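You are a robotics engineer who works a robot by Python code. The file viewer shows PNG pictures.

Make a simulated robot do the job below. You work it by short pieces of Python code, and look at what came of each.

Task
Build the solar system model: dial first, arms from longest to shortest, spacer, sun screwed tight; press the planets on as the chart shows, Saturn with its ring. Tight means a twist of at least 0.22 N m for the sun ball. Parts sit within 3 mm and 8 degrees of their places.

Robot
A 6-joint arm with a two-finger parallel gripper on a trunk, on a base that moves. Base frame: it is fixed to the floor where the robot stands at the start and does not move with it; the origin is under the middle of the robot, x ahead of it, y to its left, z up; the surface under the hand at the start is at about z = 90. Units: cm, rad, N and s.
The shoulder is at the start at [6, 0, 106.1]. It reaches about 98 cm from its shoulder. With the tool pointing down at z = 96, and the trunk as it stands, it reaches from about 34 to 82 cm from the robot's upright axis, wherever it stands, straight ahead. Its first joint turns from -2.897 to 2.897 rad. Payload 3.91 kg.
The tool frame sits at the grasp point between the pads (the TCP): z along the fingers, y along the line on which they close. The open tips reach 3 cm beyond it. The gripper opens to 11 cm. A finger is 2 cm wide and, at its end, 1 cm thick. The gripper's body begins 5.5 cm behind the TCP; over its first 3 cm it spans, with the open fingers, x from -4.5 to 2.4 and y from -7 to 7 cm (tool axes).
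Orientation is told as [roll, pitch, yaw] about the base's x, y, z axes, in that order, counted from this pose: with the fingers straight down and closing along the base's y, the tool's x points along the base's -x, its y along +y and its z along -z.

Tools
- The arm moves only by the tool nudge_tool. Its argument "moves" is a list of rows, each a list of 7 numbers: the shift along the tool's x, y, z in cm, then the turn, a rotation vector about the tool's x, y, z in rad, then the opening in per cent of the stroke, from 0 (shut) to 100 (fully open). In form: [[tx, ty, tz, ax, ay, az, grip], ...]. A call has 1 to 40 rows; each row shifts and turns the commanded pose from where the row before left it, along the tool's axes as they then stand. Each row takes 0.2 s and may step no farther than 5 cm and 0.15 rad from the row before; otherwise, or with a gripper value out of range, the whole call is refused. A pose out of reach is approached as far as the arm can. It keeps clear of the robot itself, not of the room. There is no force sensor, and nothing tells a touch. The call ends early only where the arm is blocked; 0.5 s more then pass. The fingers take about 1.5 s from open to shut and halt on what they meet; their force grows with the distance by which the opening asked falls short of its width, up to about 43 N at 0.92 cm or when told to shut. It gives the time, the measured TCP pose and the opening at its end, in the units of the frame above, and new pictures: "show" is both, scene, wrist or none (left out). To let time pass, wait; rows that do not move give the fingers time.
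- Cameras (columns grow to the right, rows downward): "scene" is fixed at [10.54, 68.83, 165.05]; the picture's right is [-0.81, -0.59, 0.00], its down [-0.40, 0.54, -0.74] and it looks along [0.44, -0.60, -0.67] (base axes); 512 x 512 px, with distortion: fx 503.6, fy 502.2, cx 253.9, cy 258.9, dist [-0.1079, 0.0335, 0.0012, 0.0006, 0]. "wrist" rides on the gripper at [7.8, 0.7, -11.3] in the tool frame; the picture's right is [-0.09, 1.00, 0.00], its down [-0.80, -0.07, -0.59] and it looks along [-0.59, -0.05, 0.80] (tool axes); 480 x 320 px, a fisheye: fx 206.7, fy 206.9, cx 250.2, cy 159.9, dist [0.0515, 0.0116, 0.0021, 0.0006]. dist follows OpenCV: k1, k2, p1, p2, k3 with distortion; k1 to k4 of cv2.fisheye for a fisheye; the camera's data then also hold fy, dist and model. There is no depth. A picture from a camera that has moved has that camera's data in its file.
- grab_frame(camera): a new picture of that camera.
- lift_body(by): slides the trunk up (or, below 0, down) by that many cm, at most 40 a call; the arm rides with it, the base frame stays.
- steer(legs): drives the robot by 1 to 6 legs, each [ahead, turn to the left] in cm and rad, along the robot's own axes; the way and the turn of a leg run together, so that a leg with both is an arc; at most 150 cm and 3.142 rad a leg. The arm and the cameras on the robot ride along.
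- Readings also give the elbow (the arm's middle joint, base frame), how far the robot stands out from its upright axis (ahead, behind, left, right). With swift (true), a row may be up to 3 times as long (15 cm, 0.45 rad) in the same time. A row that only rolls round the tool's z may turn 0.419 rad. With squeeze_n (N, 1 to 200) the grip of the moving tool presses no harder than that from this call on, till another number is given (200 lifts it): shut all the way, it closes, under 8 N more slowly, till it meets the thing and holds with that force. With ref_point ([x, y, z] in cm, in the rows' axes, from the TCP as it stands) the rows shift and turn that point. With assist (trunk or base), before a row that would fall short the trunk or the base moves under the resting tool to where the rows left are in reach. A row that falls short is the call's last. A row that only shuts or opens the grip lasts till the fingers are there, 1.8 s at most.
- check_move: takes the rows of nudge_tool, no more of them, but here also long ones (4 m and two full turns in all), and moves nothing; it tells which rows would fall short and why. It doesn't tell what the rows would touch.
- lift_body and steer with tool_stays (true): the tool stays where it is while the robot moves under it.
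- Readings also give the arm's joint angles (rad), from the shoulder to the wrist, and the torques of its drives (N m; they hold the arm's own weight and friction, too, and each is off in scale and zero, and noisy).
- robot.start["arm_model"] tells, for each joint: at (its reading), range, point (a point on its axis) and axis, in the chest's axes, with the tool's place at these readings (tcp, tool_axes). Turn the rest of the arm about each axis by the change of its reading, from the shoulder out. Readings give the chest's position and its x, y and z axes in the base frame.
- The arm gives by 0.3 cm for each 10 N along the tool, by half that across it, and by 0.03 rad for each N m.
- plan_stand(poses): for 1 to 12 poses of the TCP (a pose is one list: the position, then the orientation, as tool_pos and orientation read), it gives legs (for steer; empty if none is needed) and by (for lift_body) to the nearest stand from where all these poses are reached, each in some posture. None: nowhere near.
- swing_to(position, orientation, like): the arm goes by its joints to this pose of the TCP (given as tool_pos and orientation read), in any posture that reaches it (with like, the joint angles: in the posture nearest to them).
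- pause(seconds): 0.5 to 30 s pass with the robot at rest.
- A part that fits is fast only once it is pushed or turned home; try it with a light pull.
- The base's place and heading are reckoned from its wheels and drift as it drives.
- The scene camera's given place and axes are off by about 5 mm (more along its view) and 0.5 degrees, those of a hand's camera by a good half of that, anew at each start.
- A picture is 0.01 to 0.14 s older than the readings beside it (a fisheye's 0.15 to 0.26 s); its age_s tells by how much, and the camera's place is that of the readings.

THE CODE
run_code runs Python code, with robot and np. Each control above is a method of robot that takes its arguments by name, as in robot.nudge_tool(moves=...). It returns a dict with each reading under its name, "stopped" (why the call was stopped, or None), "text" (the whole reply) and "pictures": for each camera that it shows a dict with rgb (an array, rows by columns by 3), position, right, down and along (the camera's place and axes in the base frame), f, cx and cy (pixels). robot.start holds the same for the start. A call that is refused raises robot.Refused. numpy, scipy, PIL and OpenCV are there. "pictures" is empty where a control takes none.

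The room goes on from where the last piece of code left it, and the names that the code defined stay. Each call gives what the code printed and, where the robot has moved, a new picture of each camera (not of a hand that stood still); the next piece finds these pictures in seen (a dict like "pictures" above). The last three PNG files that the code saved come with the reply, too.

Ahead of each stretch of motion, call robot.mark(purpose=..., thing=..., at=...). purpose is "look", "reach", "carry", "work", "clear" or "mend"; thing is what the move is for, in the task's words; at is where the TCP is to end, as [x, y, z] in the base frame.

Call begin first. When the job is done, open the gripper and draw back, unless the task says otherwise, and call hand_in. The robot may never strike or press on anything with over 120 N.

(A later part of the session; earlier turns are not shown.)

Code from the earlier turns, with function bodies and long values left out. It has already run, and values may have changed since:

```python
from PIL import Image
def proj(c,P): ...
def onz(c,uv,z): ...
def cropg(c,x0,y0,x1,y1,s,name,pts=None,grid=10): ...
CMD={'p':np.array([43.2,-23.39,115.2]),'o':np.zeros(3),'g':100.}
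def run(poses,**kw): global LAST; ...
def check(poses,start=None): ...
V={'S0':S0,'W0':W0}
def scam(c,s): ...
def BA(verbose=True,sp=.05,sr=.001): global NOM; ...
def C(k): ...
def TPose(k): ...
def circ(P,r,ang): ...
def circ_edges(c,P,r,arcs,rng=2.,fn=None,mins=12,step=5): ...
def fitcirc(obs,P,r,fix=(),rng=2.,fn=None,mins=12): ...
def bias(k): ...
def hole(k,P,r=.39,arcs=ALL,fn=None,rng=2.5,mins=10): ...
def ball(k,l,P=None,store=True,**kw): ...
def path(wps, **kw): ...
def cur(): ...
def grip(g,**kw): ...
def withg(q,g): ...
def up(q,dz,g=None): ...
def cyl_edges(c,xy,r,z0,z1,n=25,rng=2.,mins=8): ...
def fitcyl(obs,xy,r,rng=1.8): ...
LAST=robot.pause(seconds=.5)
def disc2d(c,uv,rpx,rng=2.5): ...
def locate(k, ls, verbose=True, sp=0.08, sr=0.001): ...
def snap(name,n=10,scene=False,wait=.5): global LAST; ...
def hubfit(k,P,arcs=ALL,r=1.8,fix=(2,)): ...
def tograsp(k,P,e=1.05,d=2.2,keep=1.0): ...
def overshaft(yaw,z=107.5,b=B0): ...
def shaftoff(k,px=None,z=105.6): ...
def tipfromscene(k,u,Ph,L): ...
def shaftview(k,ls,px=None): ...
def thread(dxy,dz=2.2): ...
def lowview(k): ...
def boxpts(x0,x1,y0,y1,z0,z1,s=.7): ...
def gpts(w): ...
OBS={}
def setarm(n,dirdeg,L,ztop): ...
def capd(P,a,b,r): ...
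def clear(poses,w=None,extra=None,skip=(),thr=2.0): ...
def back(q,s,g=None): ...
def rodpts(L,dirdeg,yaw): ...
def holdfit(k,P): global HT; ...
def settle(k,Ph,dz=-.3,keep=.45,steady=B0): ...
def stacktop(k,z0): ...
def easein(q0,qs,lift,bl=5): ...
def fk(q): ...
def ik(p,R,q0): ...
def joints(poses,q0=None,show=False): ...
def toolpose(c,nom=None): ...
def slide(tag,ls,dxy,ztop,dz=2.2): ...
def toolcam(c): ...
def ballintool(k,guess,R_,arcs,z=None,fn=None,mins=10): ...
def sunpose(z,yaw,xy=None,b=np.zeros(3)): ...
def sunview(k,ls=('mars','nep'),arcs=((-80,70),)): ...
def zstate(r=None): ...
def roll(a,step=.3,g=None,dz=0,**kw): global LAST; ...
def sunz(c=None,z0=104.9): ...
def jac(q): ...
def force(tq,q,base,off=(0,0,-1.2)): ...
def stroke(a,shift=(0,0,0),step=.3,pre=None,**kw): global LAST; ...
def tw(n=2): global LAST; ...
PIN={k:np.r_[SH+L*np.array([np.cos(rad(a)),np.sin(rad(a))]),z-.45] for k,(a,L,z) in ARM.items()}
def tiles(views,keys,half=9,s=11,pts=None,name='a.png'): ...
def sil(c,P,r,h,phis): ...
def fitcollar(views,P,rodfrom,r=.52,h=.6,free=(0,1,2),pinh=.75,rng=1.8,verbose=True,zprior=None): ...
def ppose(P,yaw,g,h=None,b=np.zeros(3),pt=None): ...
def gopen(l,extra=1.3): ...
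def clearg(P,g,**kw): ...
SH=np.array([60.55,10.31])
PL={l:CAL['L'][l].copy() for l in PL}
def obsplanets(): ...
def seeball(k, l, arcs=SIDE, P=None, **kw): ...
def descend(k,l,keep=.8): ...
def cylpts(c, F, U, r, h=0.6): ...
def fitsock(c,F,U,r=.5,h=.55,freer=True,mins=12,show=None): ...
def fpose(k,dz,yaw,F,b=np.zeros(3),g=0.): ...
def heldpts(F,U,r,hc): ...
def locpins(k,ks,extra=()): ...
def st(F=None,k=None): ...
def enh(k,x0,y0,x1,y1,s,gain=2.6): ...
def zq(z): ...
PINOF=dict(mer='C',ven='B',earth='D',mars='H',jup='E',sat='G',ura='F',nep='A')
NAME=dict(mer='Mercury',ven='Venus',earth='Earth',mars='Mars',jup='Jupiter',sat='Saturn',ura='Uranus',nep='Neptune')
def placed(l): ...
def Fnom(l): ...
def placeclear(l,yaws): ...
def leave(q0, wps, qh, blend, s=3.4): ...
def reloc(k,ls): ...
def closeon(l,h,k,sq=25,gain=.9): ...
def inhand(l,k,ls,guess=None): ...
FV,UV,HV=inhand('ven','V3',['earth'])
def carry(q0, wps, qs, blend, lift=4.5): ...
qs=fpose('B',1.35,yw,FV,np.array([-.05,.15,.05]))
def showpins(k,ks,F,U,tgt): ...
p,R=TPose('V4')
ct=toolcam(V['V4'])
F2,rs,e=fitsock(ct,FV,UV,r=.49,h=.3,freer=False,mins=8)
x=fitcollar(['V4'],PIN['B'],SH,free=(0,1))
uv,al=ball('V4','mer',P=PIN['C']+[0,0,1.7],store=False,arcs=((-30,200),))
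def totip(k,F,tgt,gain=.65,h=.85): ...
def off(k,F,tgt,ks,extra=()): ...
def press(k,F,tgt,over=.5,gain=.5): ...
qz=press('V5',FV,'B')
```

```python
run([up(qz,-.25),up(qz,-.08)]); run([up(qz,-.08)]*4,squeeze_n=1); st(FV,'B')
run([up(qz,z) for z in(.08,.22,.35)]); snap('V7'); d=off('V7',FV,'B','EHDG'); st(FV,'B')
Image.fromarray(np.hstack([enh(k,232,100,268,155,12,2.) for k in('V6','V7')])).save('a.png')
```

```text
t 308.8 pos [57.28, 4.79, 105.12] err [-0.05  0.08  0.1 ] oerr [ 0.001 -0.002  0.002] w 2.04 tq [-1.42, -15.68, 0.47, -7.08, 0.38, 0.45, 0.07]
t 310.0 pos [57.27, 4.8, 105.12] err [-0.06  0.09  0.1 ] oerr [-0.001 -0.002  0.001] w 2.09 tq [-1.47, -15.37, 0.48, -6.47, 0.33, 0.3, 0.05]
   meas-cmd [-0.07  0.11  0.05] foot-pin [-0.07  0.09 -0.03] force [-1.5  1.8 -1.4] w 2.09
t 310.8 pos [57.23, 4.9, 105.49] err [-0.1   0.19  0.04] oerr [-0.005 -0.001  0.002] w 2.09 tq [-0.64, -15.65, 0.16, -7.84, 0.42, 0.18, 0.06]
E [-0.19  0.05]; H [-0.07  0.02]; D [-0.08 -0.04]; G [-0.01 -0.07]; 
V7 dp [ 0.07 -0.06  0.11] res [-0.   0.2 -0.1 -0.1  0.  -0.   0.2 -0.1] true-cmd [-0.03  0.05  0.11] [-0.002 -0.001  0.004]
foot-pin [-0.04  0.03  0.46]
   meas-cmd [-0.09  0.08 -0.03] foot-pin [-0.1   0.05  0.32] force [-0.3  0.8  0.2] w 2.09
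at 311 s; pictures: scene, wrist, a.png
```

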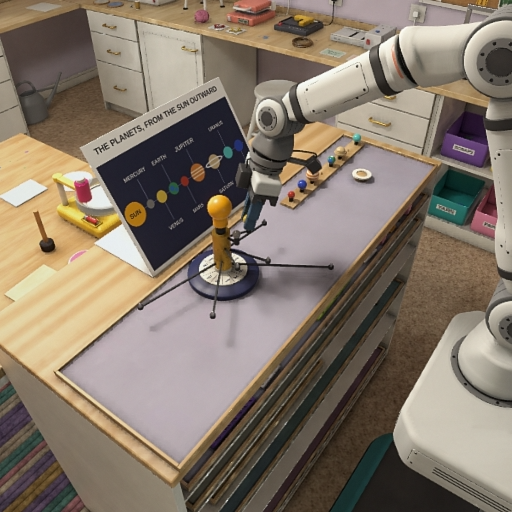

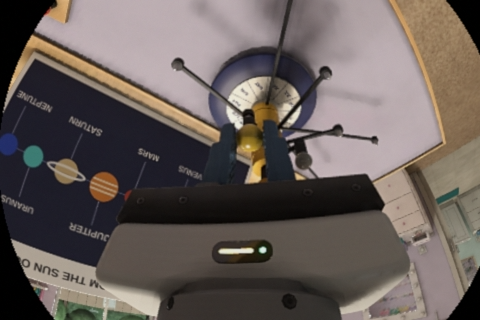

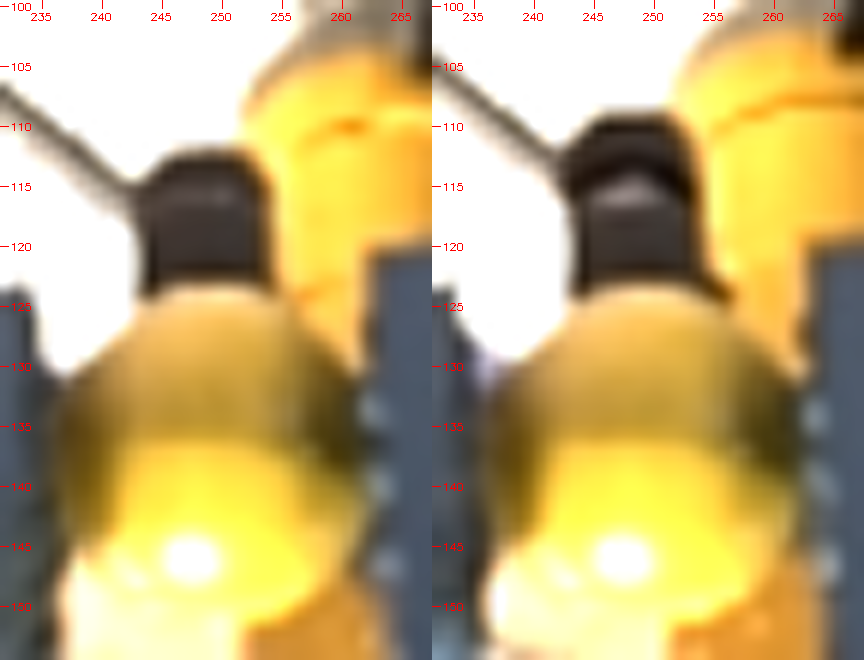

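```python
q=cur(); run([q]+[up(qz,z) for z in(.8,1.35,1.4,1.05,.6,.2,-.1,-.35,-.5,-.5,-.3,-.17)],squeeze_n=25); st(FV,'B')
robot.mark(purpose='clear',thing='Venus',at=list(back(qz,5.6)[:3].round(1)))
grip(gopen('ven')); snap('V8'); d=off('V8',FV,'B','EHDG')
Image.fromarray(np.hstack([enh(k,232,100,268,155,12,2.) for k in('V6','V8')])).save('a.png')
placed('ven'); placeclear('earth',[-60,-45,-30,-15])
g=gopen('earth'); qg=ppose(PL['earth'],np.radians(-50),g,b=np.array([.08,.12,0])); qh=up(qg,2.6); q0=cur()
w2=q0.copy(); w2[:3]=[57.3,-8,109.5]; w2[5]=np.radians(25); w2[6]=g; w3=up(qh,3.5); w3[:2]+=[-.7,2]
P=leave(q0,[w2,w3],qh,[6,4]); print(P[:,[0,1,2,5]].round(1)); clear(P,thr=2); Q=joints(P); check(P)
s_=dict(CMD); CMD.update(p=qh[:3],o=qh[3:6],g=g); clear([qg],thr=2); CMD.update(s_)
```

```text
t 314.0 pos [57.29, 4.84, 105.08] err [-0.04  0.13  0.15] oerr [-0.005 -0.004  0.002] w 2.07 tq [-1.13, -13.24, 0.21, -5.57, 0.26, 0.69, 0.06]
   meas-cmd [-0.04  0.12  0.15] foot-pin [-0.03  0.09 -0.02] force [-2.7  1.7 -3.9] w 2.07
t 314.8 pos [57.22, 4.88, 104.81] err [-0.11  0.17 -0.12] oerr [ 0.007 -0.005 -0.003] w 3.53 tq [-0.21, -15.75, 0.37, -7.98, 0.08, 0.04, 0.04]
E [-0.14  0.07]; H [-0.02  0.05]; D [-0.02 -0.03]; G [ 0.06 -0.05]; 
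V8 dp [ 0.01 -0.08  0.11] res [-0.   0.2 -0.1 -0.2  0.1  0.   0.2 -0.1] true-cmd [-0.06  0.13  0.03] [ 0.003 -0.005  0.001]
foot-pin [-0.07  0.13 -0.14]
-60 rows 1 {}
-45 rows 1 {}
-30 rows 1 {}
-15 rows 1 {('finger', 'pinC'): (2.01, 0), ('finger', 'mer'): (2.18, 0)}
[[ 57.2   4.6 105.4   0.8]
 [ 57.    4.4 106.6   0.8]
 [ 56.7   4.1 108.2   0.8]
 [ 56.4   3.7 109.7   0.8]
 [ 56.6  -0.1 110.1   0.7]
 [ 57.   -4.1 109.8   0.6]
 [ 57.4  -7.9 109.2   0.4]
 [ 57.8 -11.3 108.6   0.3]
 [ 58.3 -14.3 107.8   0.2]
 [ 58.7 -17.3 107.    0. ]
 [ 59.2 -20.3 106.2  -0.1]
 [ 59.6 -23.3 105.4  -0.2]
 [ 60.1 -26.3 104.6  -0.4]
 [ 60.6 -29.3 103.8  -0.5]
 [ 61.  -32.2 102.9  -0.6]
 [ 61.5 -35.3 102.   -0.8]
 [ 62.2 -38.3  99.9  -0.9]
 [ 62.5 -39.2  98.6  -0.9]
 [ 62.5 -39.2  98.3  -0.9]
 [ 62.5 -39.2  98.1  -0.9]]
rows 20 {('finger', 'earth'): (1.11, 19), ('finger', 'sat'): (1.37, 19), ('finger', 'rodB'): (1.85, 0), ('finger', 'pinB'): (1.33, 0), ('finger', 'ven'): (0.64, 0)}
end [ 0.59  0.74  0.    1.36 -0.1   0.8   0.35] max step [0.07 0.08 0.   0.08 0.04 0.04 0.13] min [-0.02  0.22  0.    1.35 -0.1   0.77 -0.94] max [0.59 0.74 0.   1.9  0.27 0.89 0.36] err 0.0
every row is in reach
rows 1 {('finger', 'earth'): (0.52, 0), ('finger', 'sat'): (0.94, 0), ('finger', 'rack'): (1.18, 0), ('finger', 'table'): (1.9, 0)}
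at 315 s; pictures: scene, wrist, a.png
```

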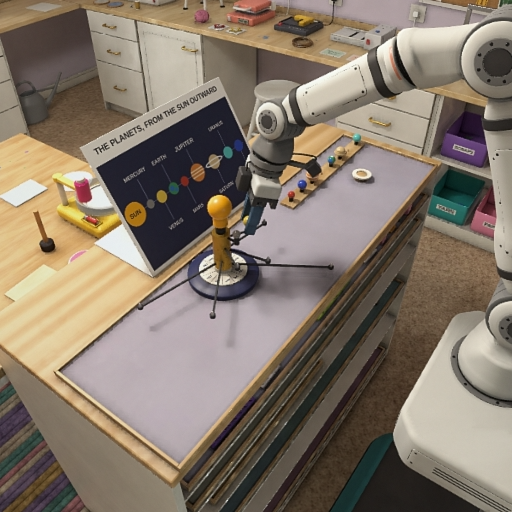

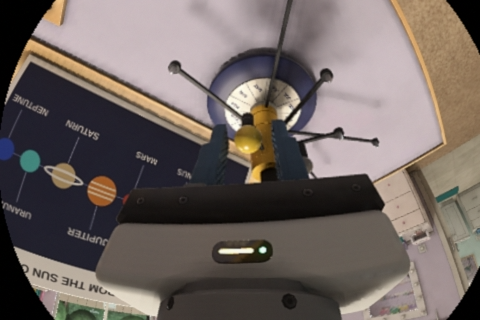

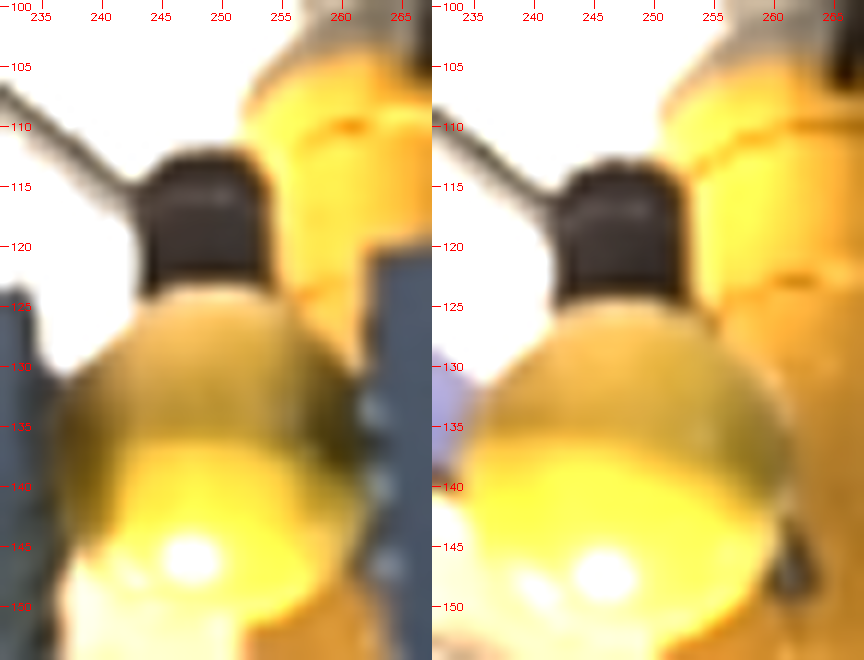

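```python
robot.mark(purpose='reach',thing='Earth',at=list(qg[:3].round(1)))
run(P); snap('E1x',scene=True); reloc('E1x',['earth','jup','nep']); h,hk,uv=seeball('E1x','earth')
cropg(V['E1x'],170,0,400,180,4,'a.png',proj(C('E1x'),[PL[l] for l in PL]));
```

```text
t 319.6 pos [62.47, -39.16, 97.85] err [-0.02  0.05 -0.25] oerr [0.004 0.002 0.005] w 3.42 tq [-0.38, -23.64, 0.37, -7.84, -0.13, -0.28, 0.04]
E1x earth [250.39 118.47] d [ 0.62 -0.07] r 1.066 60 0.14
E1x jup [340.29  29.5 ] d [ 0.72 -0.33] r 1.637 50 0.27
E1x dp [-0.02 -0.05 -0.01] res [-0.1 -0.1  0.   0. ] true-cmd [-0.09  0.06 -0.19] [0.004 0.002 0.004]
E1x earth [250.48 118.7 ] d [0.15 0.29] r 1.053 37 0.08
in tool: seen [0.52 0.16 4.35] map [0.55 0.15 4.34]
at 320 s; pictures: scene, wrist, a.png
```

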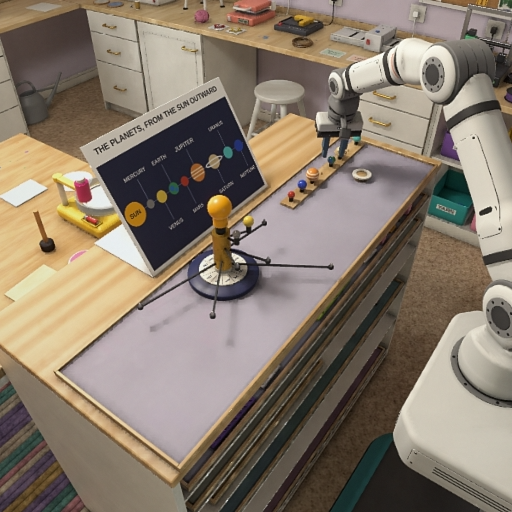

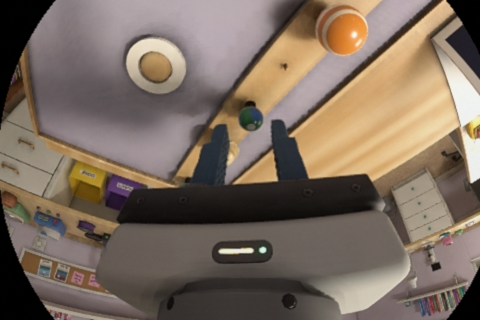

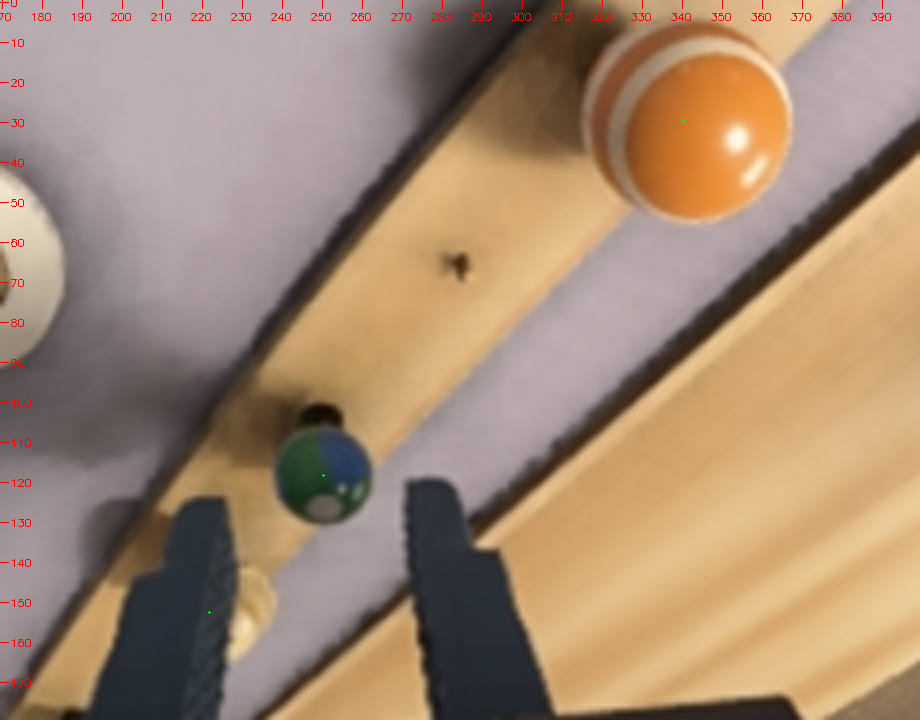

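```python
descend('E1x','earth',keep=.5); snap('E2x'); reloc('E2x',['earth','jup']); h,hk,uv=seeball('E2x','earth')
if abs(h[1])<.2 and abs(h[0])<.3 and abs(h[2]-2)<.3:
    closeon('earth',h,'E3x',gain=.7); FE,UE,HE=inhand('earth','E3x',['jup'])
    OBS.pop('earth',None); PL.pop('earth',None)
    yw=np.radians(-35); qs=fpose('D',1.35,yw,FE,np.array([-.03,.1,.1])); q0=cur()
    mid=qs.copy(); mid[:3]=[51.3,3,109]; mid[5]=np.radians(-37)
    P=carry(q0,[mid],qs,[7],lift=6.5); print(P[:,[0,1,2,5]].round(1)); clear(P,w=2.2,extra=heldpts(FE,UE,1.06,1.92),thr=2.2); Q=joints(P); check(P)
```

```text
E1x earth [250.48 118.7 ] d [0.15 0.29] r 1.053 37 0.08
in tool: seen [0.52 0.16 4.35] map [0.55 0.15 4.34]
shift [ 0.13  0.04 -2.5 ]
t 321.2 pos [62.45, -39.02, 95.45] err [-0.16  0.15 -0.15] oerr [0.004 0.002 0.005] w 3.42 tq [-0.19, -23.62, 0.38, -8.12, -0.14, -0.17, 0.07]
E2x earth [247.96 138.43] d [-0.37 -0.23] r 1.084 60 0.24
E2x jup [351.54  43.17] d [-0.44 -0.24] r 1.659 53 0.29
E2x dp [0.03 0.01 0.01] res [ 0.  0. -0. -0.] true-cmd [-0.04  0.21 -0.07] [0.004 0.002 0.005]
E2x earth [248.07 139.2 ] d [0.08 0.74] r 1.059 37 0.12
in tool: seen [-0.17 -0.1   2.07] map [-0.09 -0.1   2.05]
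t 323.0 pos [62.66, -38.93, 95.63] err [0.1  0.28 0.03] oerr [0.004 0.002 0.005] w 2.02 tq [-0.13, -23.35, 0.41, -8.21, -0.07, -0.1, 0.06]
uv [249.36 137.91] n 22 res 0.16 by radius [0.32 0.05 1.42]
E3x jup [352.08  42.42] d [ 1.79 -0.2 ] r 1.652 50 0.34
E3x dp [-0.12 -0.08  0.01] res [-0.2 -0.2  0.1  0.1] true-cmd [-0.06  0.2   0.01] [0.004 0.003 0.002]
foot [ 0.49 -0.01  3.96] moved [0.07 0.  ] r 0.5 n 23 res 0.09
ball map [-0.08 -0.01  2.13] seen [-0.1   0.01  2.13] foot map [ 0.42 -0.01  3.98] tilt deg 2.9
[[ 62.6 -39.2  96.   -0.9]
 [ 62.6 -39.2  96.9  -0.9]
 [ 62.6 -39.2  98.2  -0.9]
 [ 62.4 -38.5 101.5  -0.9]
 [ 61.4 -35.  102.8  -0.8]
 [ 60.4 -31.2 103.4  -0.8]
 [ 59.4 -27.4 104.   -0.8]
 [ 58.4 -23.6 104.7  -0.8]
 [ 57.4 -19.8 105.3  -0.8]
 [ 56.4 -16.  105.9  -0.7]
 [ 55.3 -12.2 106.5  -0.7]
 [ 54.3  -8.4 107.1  -0.7]
 [ 53.3  -4.6 107.8  -0.7]
 [ 52.4  -0.7 108.3  -0.7]
 [ 51.9   3.2 108.5  -0.6]
 [ 51.8   7.2 108.4  -0.6]
 [ 52.2  11.1 107.9  -0.6]
 [ 52.6  14.5 107.2  -0.6]
 [ 53.   14.6 106.   -0.6]
 [ 53.1  14.5 105.6  -0.6]
 [ 53.2  14.4 105.3  -0.6]
 [ 53.2  14.4 105.2  -0.6]]
rows 22 {('finger', 'sat'): (1.05, 1), ('finger', 'rack'): (1.19, 0), ('finger', 'pinD'): (1.61, 21), ('finger', 'mer'): (1.61, 16), ('finger', 'table'): (2.09, 0), ('held', 'sat'): (2.14, 0), ('held', 'rack'): (0.42, 0), ('held', 'rodD'): (1.31, 21), ('held', 'pinD'): (0.51, 21), ('held', 'table'): (1.29, 0)}
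end [-0.39  0.27  0.    1.93 -0.3   0.82  1.19] max step [0.09 0.08 0.   0.11 0.02 0.06 0.08] min [-0.39  0.13  0.    1.34 -0.3   0.75  0.35] max [ 0.58  0.77  0.    2.01 -0.1   0.87  1.19] err 0.0
every row is in reach
at 324 s; pictures: scene, wrist, a.png
```

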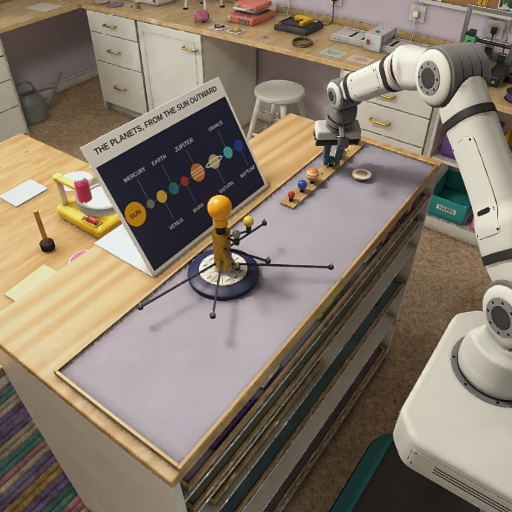

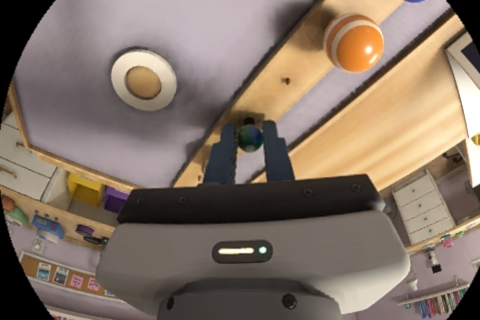

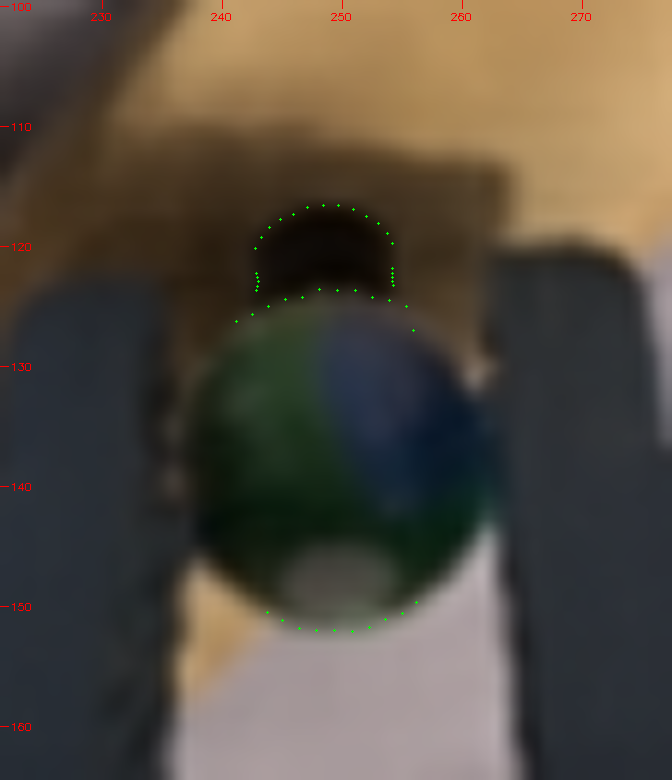

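```python
mid[:3]=[50.3,4,109.3]; P=carry(q0,[mid],qs,[7],lift=6.5); clear(P,w=2.2,extra=heldpts(FE,UE,1.06,1.92),thr=2.2)
robot.mark(purpose='carry',thing='Earth',at=list(up(qs,-1.35)[:3].round(1)))
run(P); snap('E4x',scene=True); showpins('E4x','DHEGFA',FE,UE,'D')
```

```text
rows 22 {('finger', 'sat'): (1.05, 1), ('finger', 'rack'): (1.19, 0), ('finger', 'pinD'): (1.61, 21), ('finger', 'mer'): (2.07, 16), ('finger', 'table'): (2.09, 0), ('held', 'sat'): (2.14, 0), ('held', 'rack'): (0.42, 0), ('held', 'rodD'): (1.31, 21), ('held', 'pinD'): (0.51, 21), ('held', 'table'): (1.29, 0)}
t 328.4 pos [53.02, 14.58, 105.23] err [-0.2   0.15  0.03] oerr [ 0.001 -0.    -0.   ] w 2.02 tq [-0.31, -15.29, 0.3, -7.33, -0.3, 0.08, 0.06]
at 329 s; pictures: scene, wrist, a.png, b.png
```

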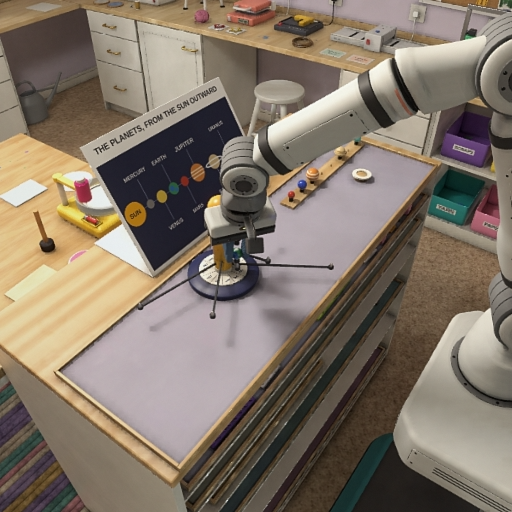

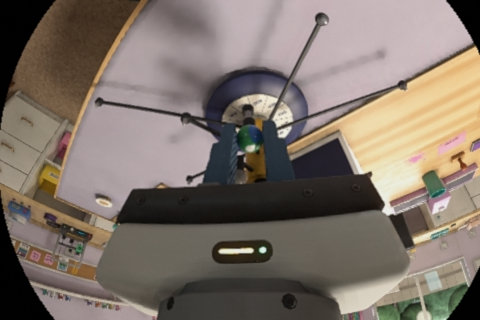

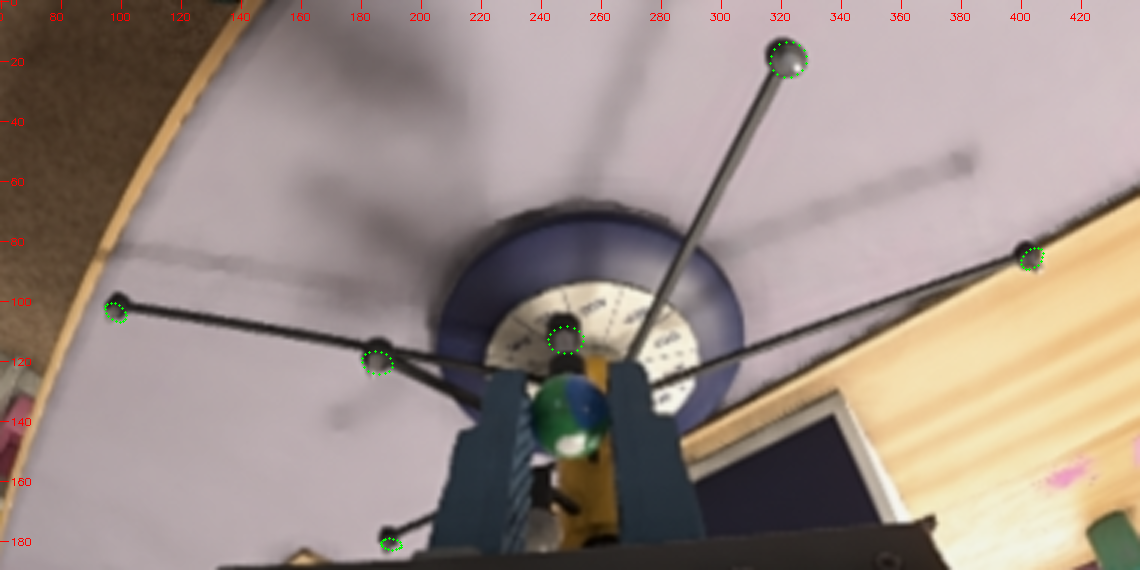

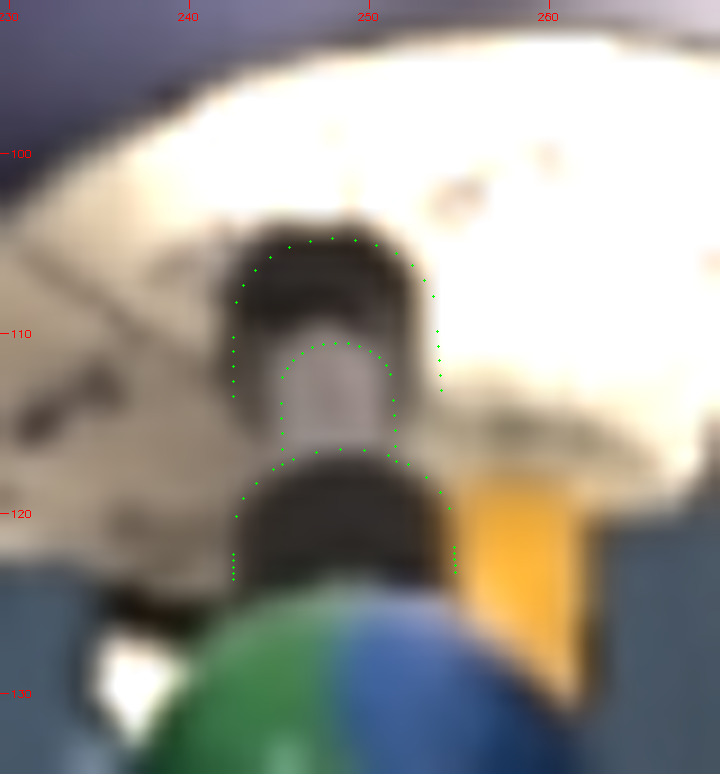

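```python
d=off('E4x',FE,'D','GADHF'); x=fitcollar(['E4x'],PIN['D'],SH,free=(0,1)); print((x[:3]-PIN['D']).round(2))
F2,rs,e=fitsock(toolcam(V['E4x']),FE,UE,r=.5,h=.3,freer=False,mins=8)
TQ0=np.array(LAST['joint torques'])
if np.linalg.norm(d[:2])<.3:
    robot.mark(purpose='work',thing='Earth',at=list(up(qs,-1.4)[:3].round(1)))
    totip('E4x',FE,'D',gain=.6); snap('E5x'); d=off('E5x',FE,'D','GAHF'); showpins('E5x','DHEGFA',FE,UE,'D'); st(FE,'D')
```

```text
G [0. 0.]; A [-0.08  0.13]; D [-0.12  0.01]; H [-0.1   0.08]; F [-0.01 -0.08]; 
E4x dp [0.05 0.02 0.07] res [-0.3 -0.2  0.  -0.1  0.3  0.2 -0.   0.1  0.1 -0.1] true-cmd [-0.12  0.24  0.15] [-0.001 -0.001  0.006]
foot-pin [-0.08  0.13  1.4 ]
E4x 28 [-0.1 -0. ]; 
[-0.04 -0.    0.  ]
foot [ 0.48 -0.02  3.96] moved [-0.  0.] r 0.5 n 23 res 0.11
t 329.7 pos [53.09, 14.61, 104.88] err [-0.18  0.26  0.15] oerr [ 0.001 -0.    -0.   ] w 2.02 tq [0.29, -14.66, 0.39, -7.31, -0.18, -0.08, -0.02]
G [0.06 0.06]; A [-0.03  0.17]; H [-0.05  0.12]; F [ 0.08 -0.  ]; 
E5x dp [-0.02 -0.05  0.04] res [-0.1 -0.1  0.  -0.   0.1  0.2  0.1 -0.1] true-cmd [-0.07  0.21  0.16] [ 0.    -0.     0.006]
foot-pin [0.01 0.03 0.94]
   meas-cmd [-0.11  0.22  0.1 ] foot-pin [-0.03  0.04  0.87] force [-0.4 -0.   0.5] w 2.02
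at 330 s; pictures: scene, wrist, a.png, b.png
```

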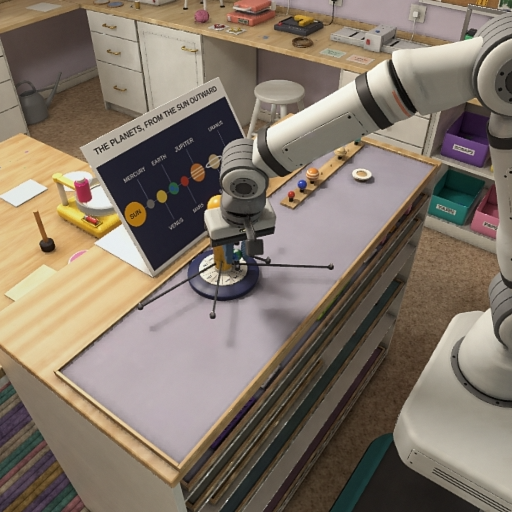

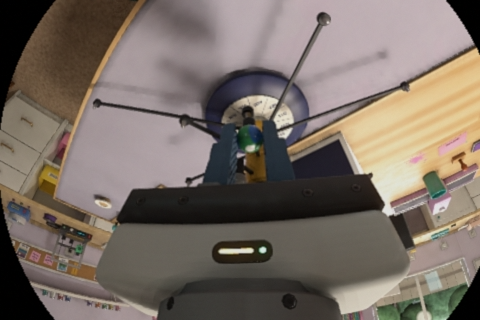

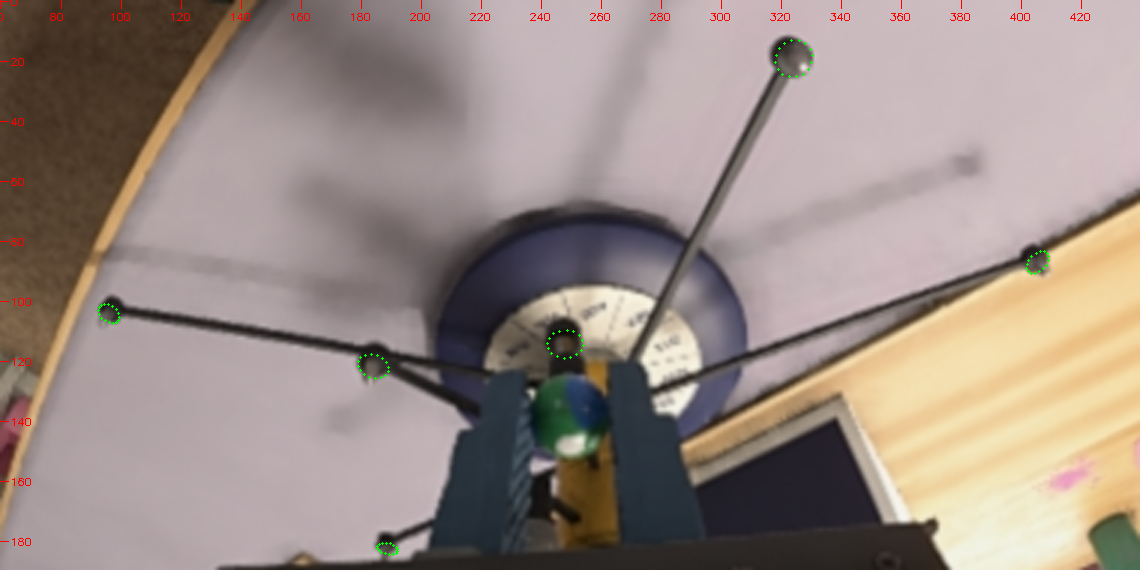

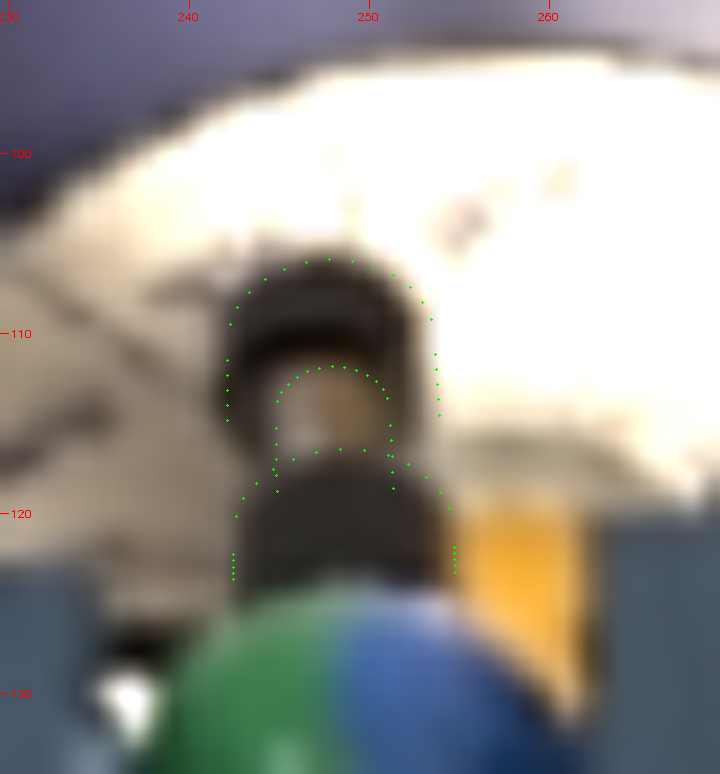

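```python
def finish(l,k5,k6,k7,F,ks,over=.55,g=None):
    tgt=PINOF[l]; qz=press(k5,F,tgt,over=over); snap(k6); d=off(k6,F,tgt,ks); st(F,tgt)
    if d[2]<.1:
        run([up(qz,-.33),up(qz,-.18)]); robot.mark(purpose='clear',thing=NAME[l],at=list(back(qz,5.6)[:3].round(1)))
        grip(g or gopen(l)); snap(k7,scene=True); placed(l)
        Image.fromarray(np.hstack([enh(k,228,96,272,160,10,2.) for k in(k5,k6,k7)])).save('a.png')
    else: Image.fromarray(np.hstack([enh(k,228,96,272,160,10,2.) for k in(k5,k6)])).save('a.png')
    return qz
qz=finish('earth','E5x','E6x','E7x',FE,'GAHF')
placeclear('mars',[-30,-15,0,15])
```

```text
t 331.6 pos [53.11, 14.44, 103.86] err [-0.16  0.11  0.46] oerr [ 0.006 -0.002  0.001] w 2.02 tq [1.61, -10.77, 0.38, -3.76, -0.14, 0.5, -0.07]
   meas-cmd [-0.16  0.17  0.45] foot-pin [-0.06 -0.02 -0.1 ] force [-0.4 -2.7 -8.9] w 2.02
G [ 0.1  -0.04]; A [0.06 0.16]; H [-0.01  0.11]; F [ 0.06 -0.11]; 
E6x dp [-0.09  0.04  0.11] res [-0.1 -0.2  0.  -0.1  0.1  0.3  0.  -0.1] true-cmd [-0.21  0.21  0.61] [ 0.007 -0.003  0.005]
foot-pin [-0.11  0.03  0.06]
   meas-cmd [-0.13  0.12  0.48] foot-pin [-0.02 -0.06 -0.07] force [-0.8 -2.6 -8. ] w 2.02
t 332.7 pos [53.12, 14.45, 103.86] err [-0.15  0.12  0.09] oerr [ 0.004 -0.002  0.002] w 2.02 tq [0.35, -14.86, 0.35, -7.54, -0.08, 0.11, -0.07]
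t 333.5 pos [53.13, 14.45, 103.85] err [-0.14  0.12  0.08] oerr [ 0.004 -0.     0.002] w 3.44 tq [-0.14, -14.54, 0.21, -7.55, -0.17, 0.07, 0.01]
-30 rows 1 {('finger', 'earth'): (2.1, 0)}
-15 rows 1 {('finger', 'earth'): (2.09, 0)}
0 rows 1 {}
15 rows 1 {}
at 334 s; pictures: scene, wrist, a.png
```

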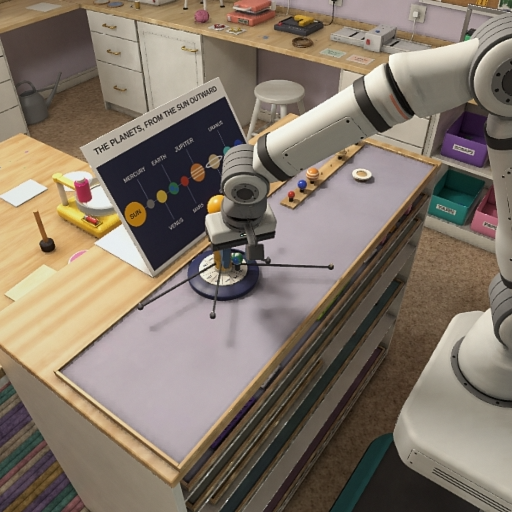

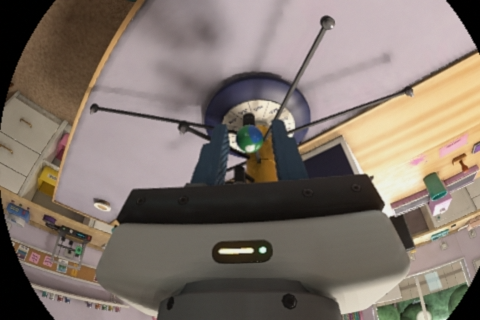

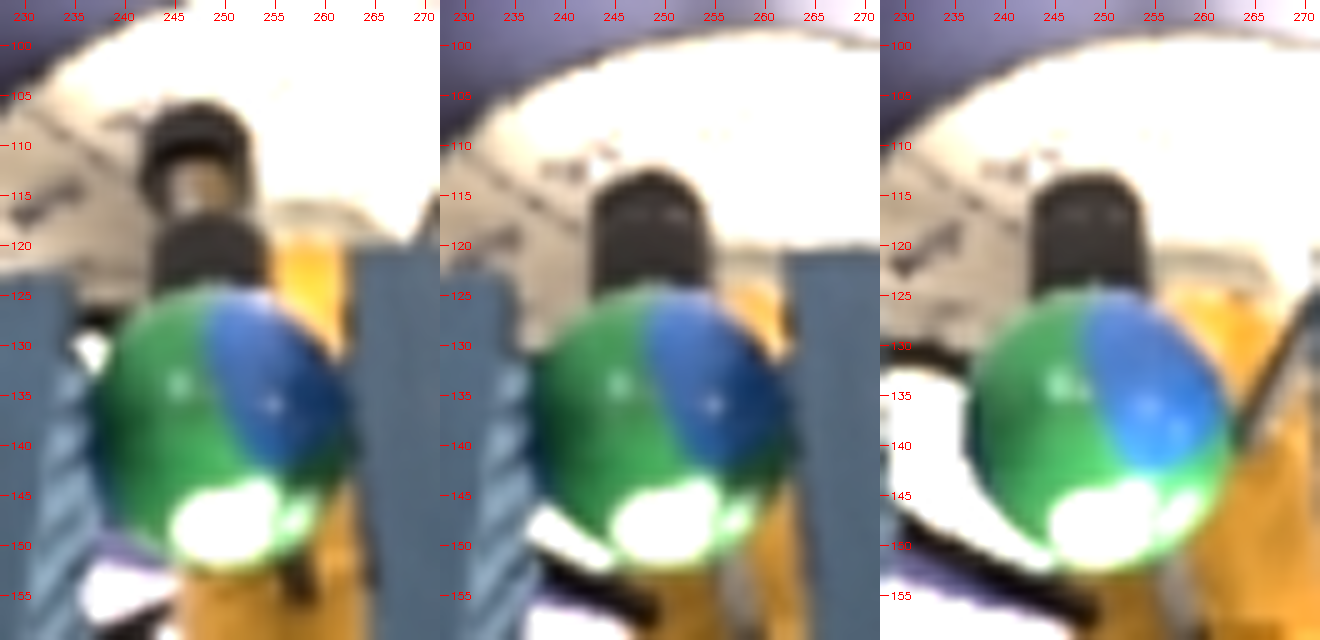

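```python
g=gopen('mars'); qg=ppose(PL['mars'],np.radians(-30),g,b=np.array([.0,.1,0])); qh=up(qg,2.6); q0=cur()
w2=q0.copy(); w2[:3]=[50.8,3,109]; w2[5]=np.radians(-33); w2[6]=g; w3=up(qh,4); w3[:2]+=[-1.5,2]
P=leave(q0,[w2,w3],qh,[6,4]); print(P[:,[0,1,2,5]].round(1)); clear(P,thr=2.3); Q=joints(P); check(P)
s_=dict(CMD); CMD.update(p=qh[:3],o=qh[3:6],g=g); clear([qg],thr=2); CMD.update(s_)
```

```text
[[ 53.2  14.4 104.3  -0.6]
 [ 52.9  14.6 105.4  -0.6]
 [ 52.5  14.8 107.1  -0.6]
 [ 52.2  15.  108.5  -0.6]
 [ 51.7  11.5 109.1  -0.6]
 [ 51.3   7.7 109.1  -0.6]
 [ 51.5   3.9 108.7  -0.6]
 [ 52.4   0.2 107.9  -0.6]
 [ 53.9  -3.2 106.9  -0.6]
 [ 55.5  -6.5 105.7  -0.6]
 [ 57.2  -9.8 104.6  -0.5]
 [ 58.8 -13.1 103.4  -0.5]
 [ 60.5 -16.3 102.1  -0.5]
 [ 61.9 -18.7  99.6  -0.5]
 [ 62.5 -19.4  98.4  -0.5]
 [ 62.5 -19.4  98.1  -0.5]
 [ 62.5 -19.4  97.9  -0.5]]
rows 17 {('finger', 'mars'): (1.2, 16), ('finger', 'nep'): (1.47, 16), ('finger', 'rodD'): (1.73, 0), ('finger', 'pinD'): (1.18, 0), ('finger', 'earth'): (0.55, 1)}
end [ 0.31  0.54  0.    1.73 -0.09  0.62  0.28] max step [0.09 0.08 0.   0.06 0.02 0.04 0.11] min [-0.41  0.12  0.    1.73 -0.31  0.62  0.28] max [ 0.31  0.54  0.    2.03 -0.09  0.9   1.2 ] err 0.0
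every row is in reach
rows 1 {('finger', 'mars'): (0.57, 0), ('finger', 'nep'): (0.95, 0), ('finger', 'rack'): (0.85, 0), ('finger', 'table'): (1.73, 0)}
at 334 s; pictures: scene, wrist
```

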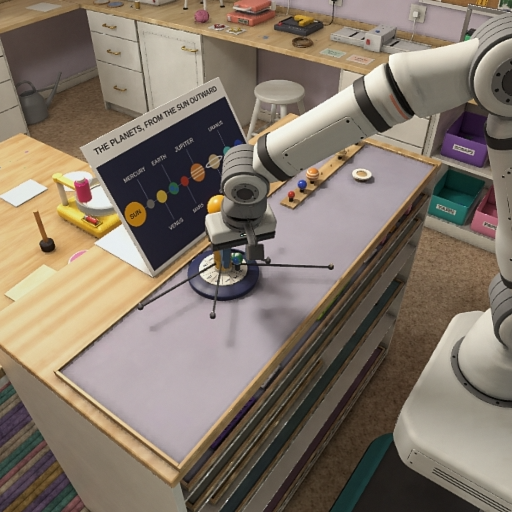

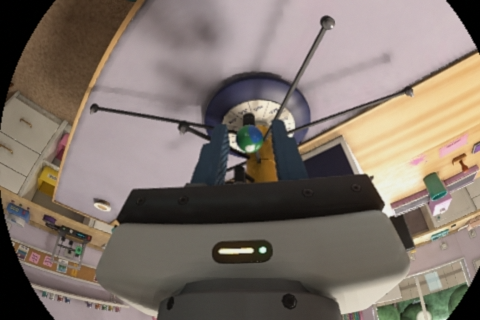

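```python
robot.mark(purpose='reach',thing='Mars',at=list(qg[:3].round(1)))
run(P); snap('R1',scene=True)
cropg(V['R1'],100,0,480,190,3,'a.png',proj(C('R1'),[PL[l] for l in PL]+[PIN['E']]));
reloc('R1',['mars']); h,hk,uv=seeball('R1','mars')
```

```text
t 337.9 pos [62.37, -19.22, 98.07] err [-0.09  0.13  0.13] oerr [ 0.     0.001 -0.001] w 3.05 tq [-0.35, -20.12, 0.33, -7.3, -0.1, -0.25, 0.07]
R1 mars [247.58 116.91] d [0.48 0.16] r 0.865 59 0.1
R1 dp [-0.03 -0.03 -0.01] res [-0. -0.] true-cmd [-0.11  0.28  0.18] [ 0.001  0.001 -0.001]
R1 mars [247.56 117.01] d [-0.01  0.1 ] r 0.861 37 0.05
in tool: seen [ 0.53 -0.1   4.74] map [ 0.54 -0.1   4.74]
at 338 s; pictures: scene, wrist, a.png
```

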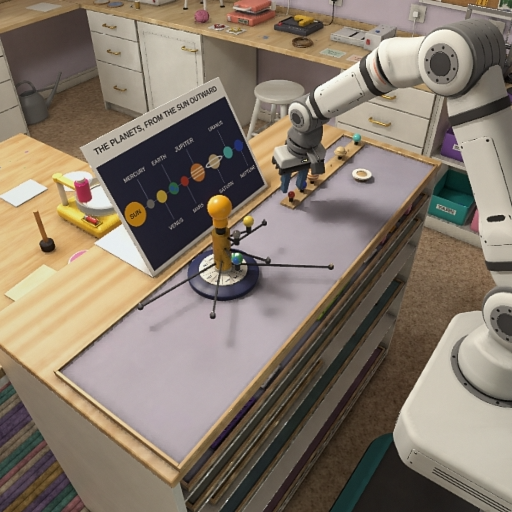

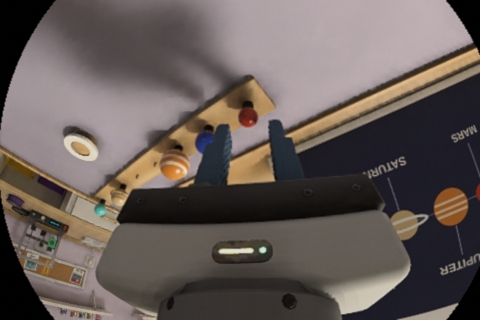

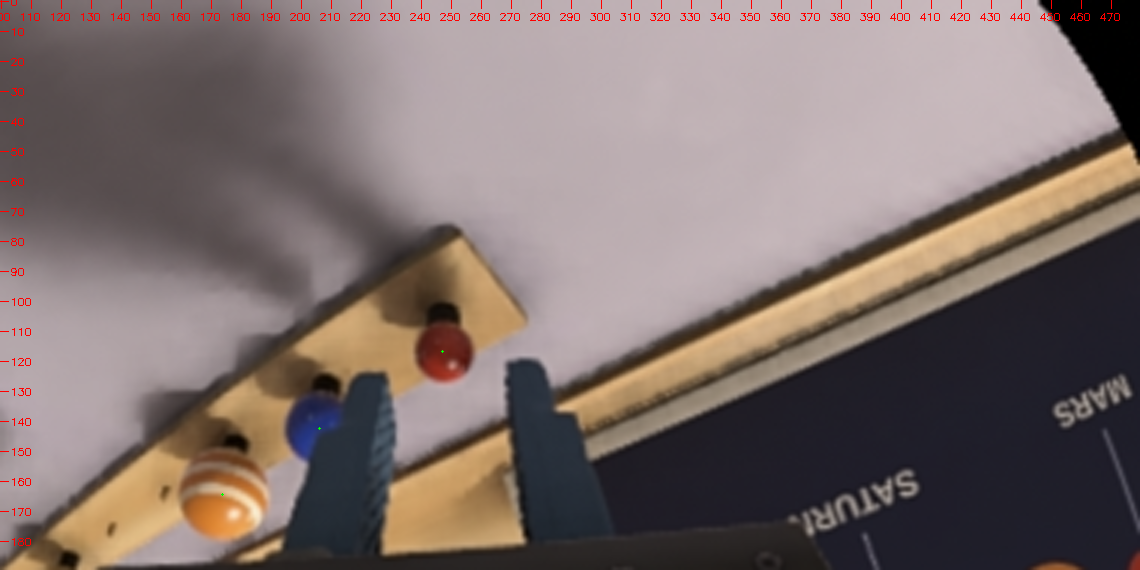

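```python
reloc('R1',['mars','jup'])
descend('R1','mars',keep=.5); snap('R2'); reloc('R2',['mars']); h,hk,uv=seeball('R2','mars')
if abs(h[1])<.2 and abs(h[0])<.3 and abs(h[2]-2)<.3:
    closeon('mars',h,'R3',gain=.7); FR,UR,HR=inhand('mars','R3',[])
    OBS.pop('mars',None); PL.pop('mars',None)
    yw=np.radians(-5); qs=fpose('H',1.35,yw,FR,np.array([-.08,.15,.1])); q0=cur()
    mid=qs.copy(); mid[:3]=[51.5,-1.5,107.5]; mid[5]=np.radians(-12)
    P=carry(q0,[mid],qs,[7],lift=6.5); print(P[:,[0,1,2,5]].round(1)); clear(P,w=1.8,extra=heldpts(FR,UR,.87,1.76),thr=2.2); Q=joints(P); check(P)
```

```text
R1 mars [247.58 116.91] d [0.48 0.16] r 0.865 59 0.1
R1 jup [174.19 164.03] d [ 0.61 -0.35] r 1.683 55 0.28
R1 dp [-0.08  0.01  0.07] res [-0.  -0.1  0.   0.1] true-cmd [-0.16  0.31  0.26] [ 0.  0. -0.]
R1 mars [247.56 117.01] d [-0.   0.2] r 0.865 37 0.05
in tool: seen [ 0.48 -0.11  4.84] map [ 0.51 -0.11  4.83]
shift [ 0.07 -0.1  -2.73]
t 339.4 pos [62.6, -19.24, 95.4] err [0.07 0.22 0.19] oerr [ 0.001  0.001 -0.001] w 3.05 tq [-0.29, -19.49, 0.29, -7.15, -0.11, -0.27, 0.05]
R2 mars [248.51 137.36] d [1.43 0.22] r 0.872 59 0.14
R2 dp [-0.07 -0.08 -0.01] res [-0. -0.] true-cmd [-0.02  0.23  0.15] [ 0.001 -0.    -0.   ]
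R2 mars [248.5  137.51] d [0.01 0.15] r 0.865 37 0.1
in tool: seen [ 0.02 -0.05  2.01] map [ 0.03 -0.05  2.01]
t 341.4 pos [62.58, -19.28, 95.38] err [0.05 0.18 0.17] oerr [ 0.     0.001 -0.002] w 1.65 tq [0.21, -20.33, 0.22, -7.06, -0.02, -0.14, -0.01]
uv [249.12 137.02] n 22 res 0.11 by radius [0.32 0.03 1.55]
R3 dp [-0.04 -0.06  0.  ] res [-0.  0.] true-cmd [-0.03  0.18  0.17] [-0.     0.002 -0.001]
foot [ 0.56 -0.02  3.71] moved [0.05 0.03] r 0.5 n 23 res 0.16
ball map [0.05 0.   2.02] seen [0.05 0.   2.02] foot map [0.5  0.   3.72] tilt deg 1.9
[[ 62.5 -19.5  95.6  -0.5]
 [ 62.5 -19.5  96.5  -0.5]
 [ 62.5 -19.5  97.7  -0.5]
 [ 62.2 -18.9 101.1  -0.5]
 [ 60.4 -16.  102.8  -0.5]
 [ 58.4 -12.7 103.9  -0.4]
 [ 56.4  -9.5 104.9  -0.3]
 [ 54.4  -6.3 105.9  -0.3]
 [ 52.6  -2.8 106.7  -0.2]
 [ 51.2   0.8 107.   -0.2]
 [ 50.3   4.6 106.6  -0.1]
 [ 49.8   8.  105.8  -0.1]
 [ 50.1   8.2 104.7  -0.1]
 [ 50.3   8.2 104.2  -0.1]
 [ 50.4   8.2 104.   -0.1]
 [ 50.4   8.2 103.9  -0.1]]
rows 16 {('finger', 'nep'): (1.36, 1), ('finger', 'rack'): (0.75, 0), ('finger', 'rodH'): (2.07, 15), ('finger', 'pinH'): (1.26, 15), ('finger', 'table'): (1.7, 0), ('held', 'rack'): (0.25, 0), ('held', 'rodH'): (1.3, 15), ('held', 'pinH'): (0.48, 15), ('held', 'table'): (1.13, 0)}
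end [-0.22  0.15  0.    2.14 -0.14  0.61  0.41] max step [0.09 0.08 0.   0.08 0.02 0.07 0.06] min [-0.22  0.09  0.    1.72 -0.14  0.57  0.23] max [ 0.31  0.57  0.    2.14 -0.07  0.69  0.41] err 0.0
every row is in reach
at 342 s; pictures: scene, wrist, a.png
```

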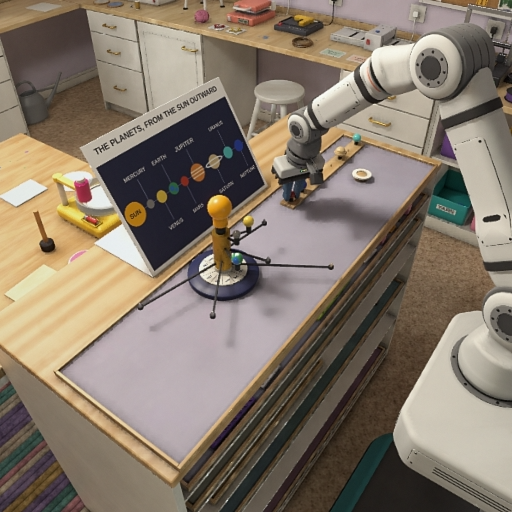

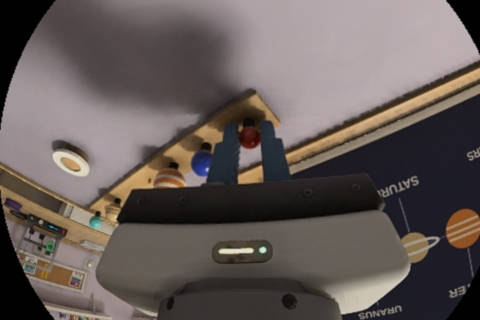

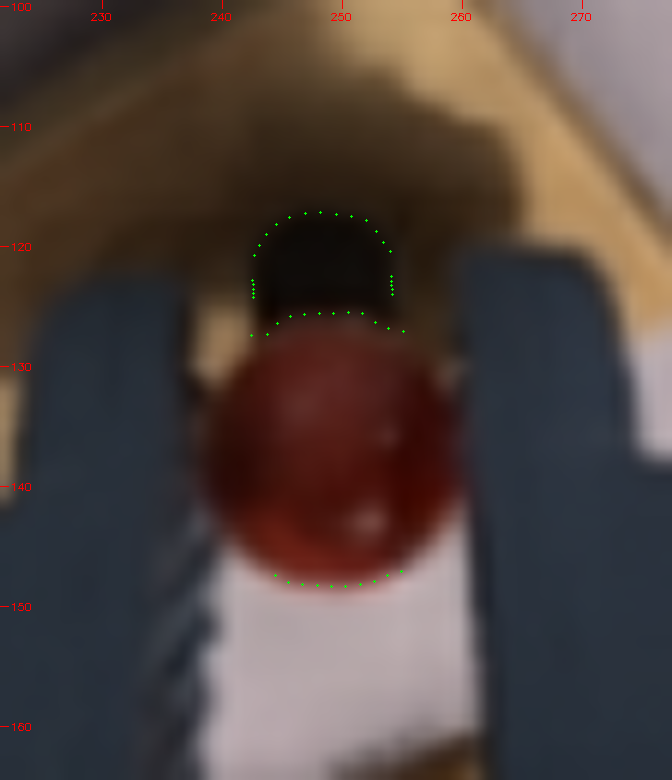

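```python
def alongray(F,s):
    c=toolcam(V['R3'])['position']; r=(F-c)/np.linalg.norm(F-c); return F+s*r
FR=alongray(FR,.05)
robot.mark(purpose='carry',thing='Mars',at=list(up(qs,-1.35)[:3].round(1)))
run(P); snap('R4',scene=True); showpins('R4','HEGFA',FR,UR,'H')
```

```text
t 345.4 pos [50.2, 8.41, 104.04] err [-0.2   0.22  0.16] oerr [-0.002  0.001  0.005] w 1.65 tq [0.09, -11.74, 0.36, -7.41, -0.11, -0.2, 0.04]
at 346 s; pictures: scene, wrist, a.png, b.png
```

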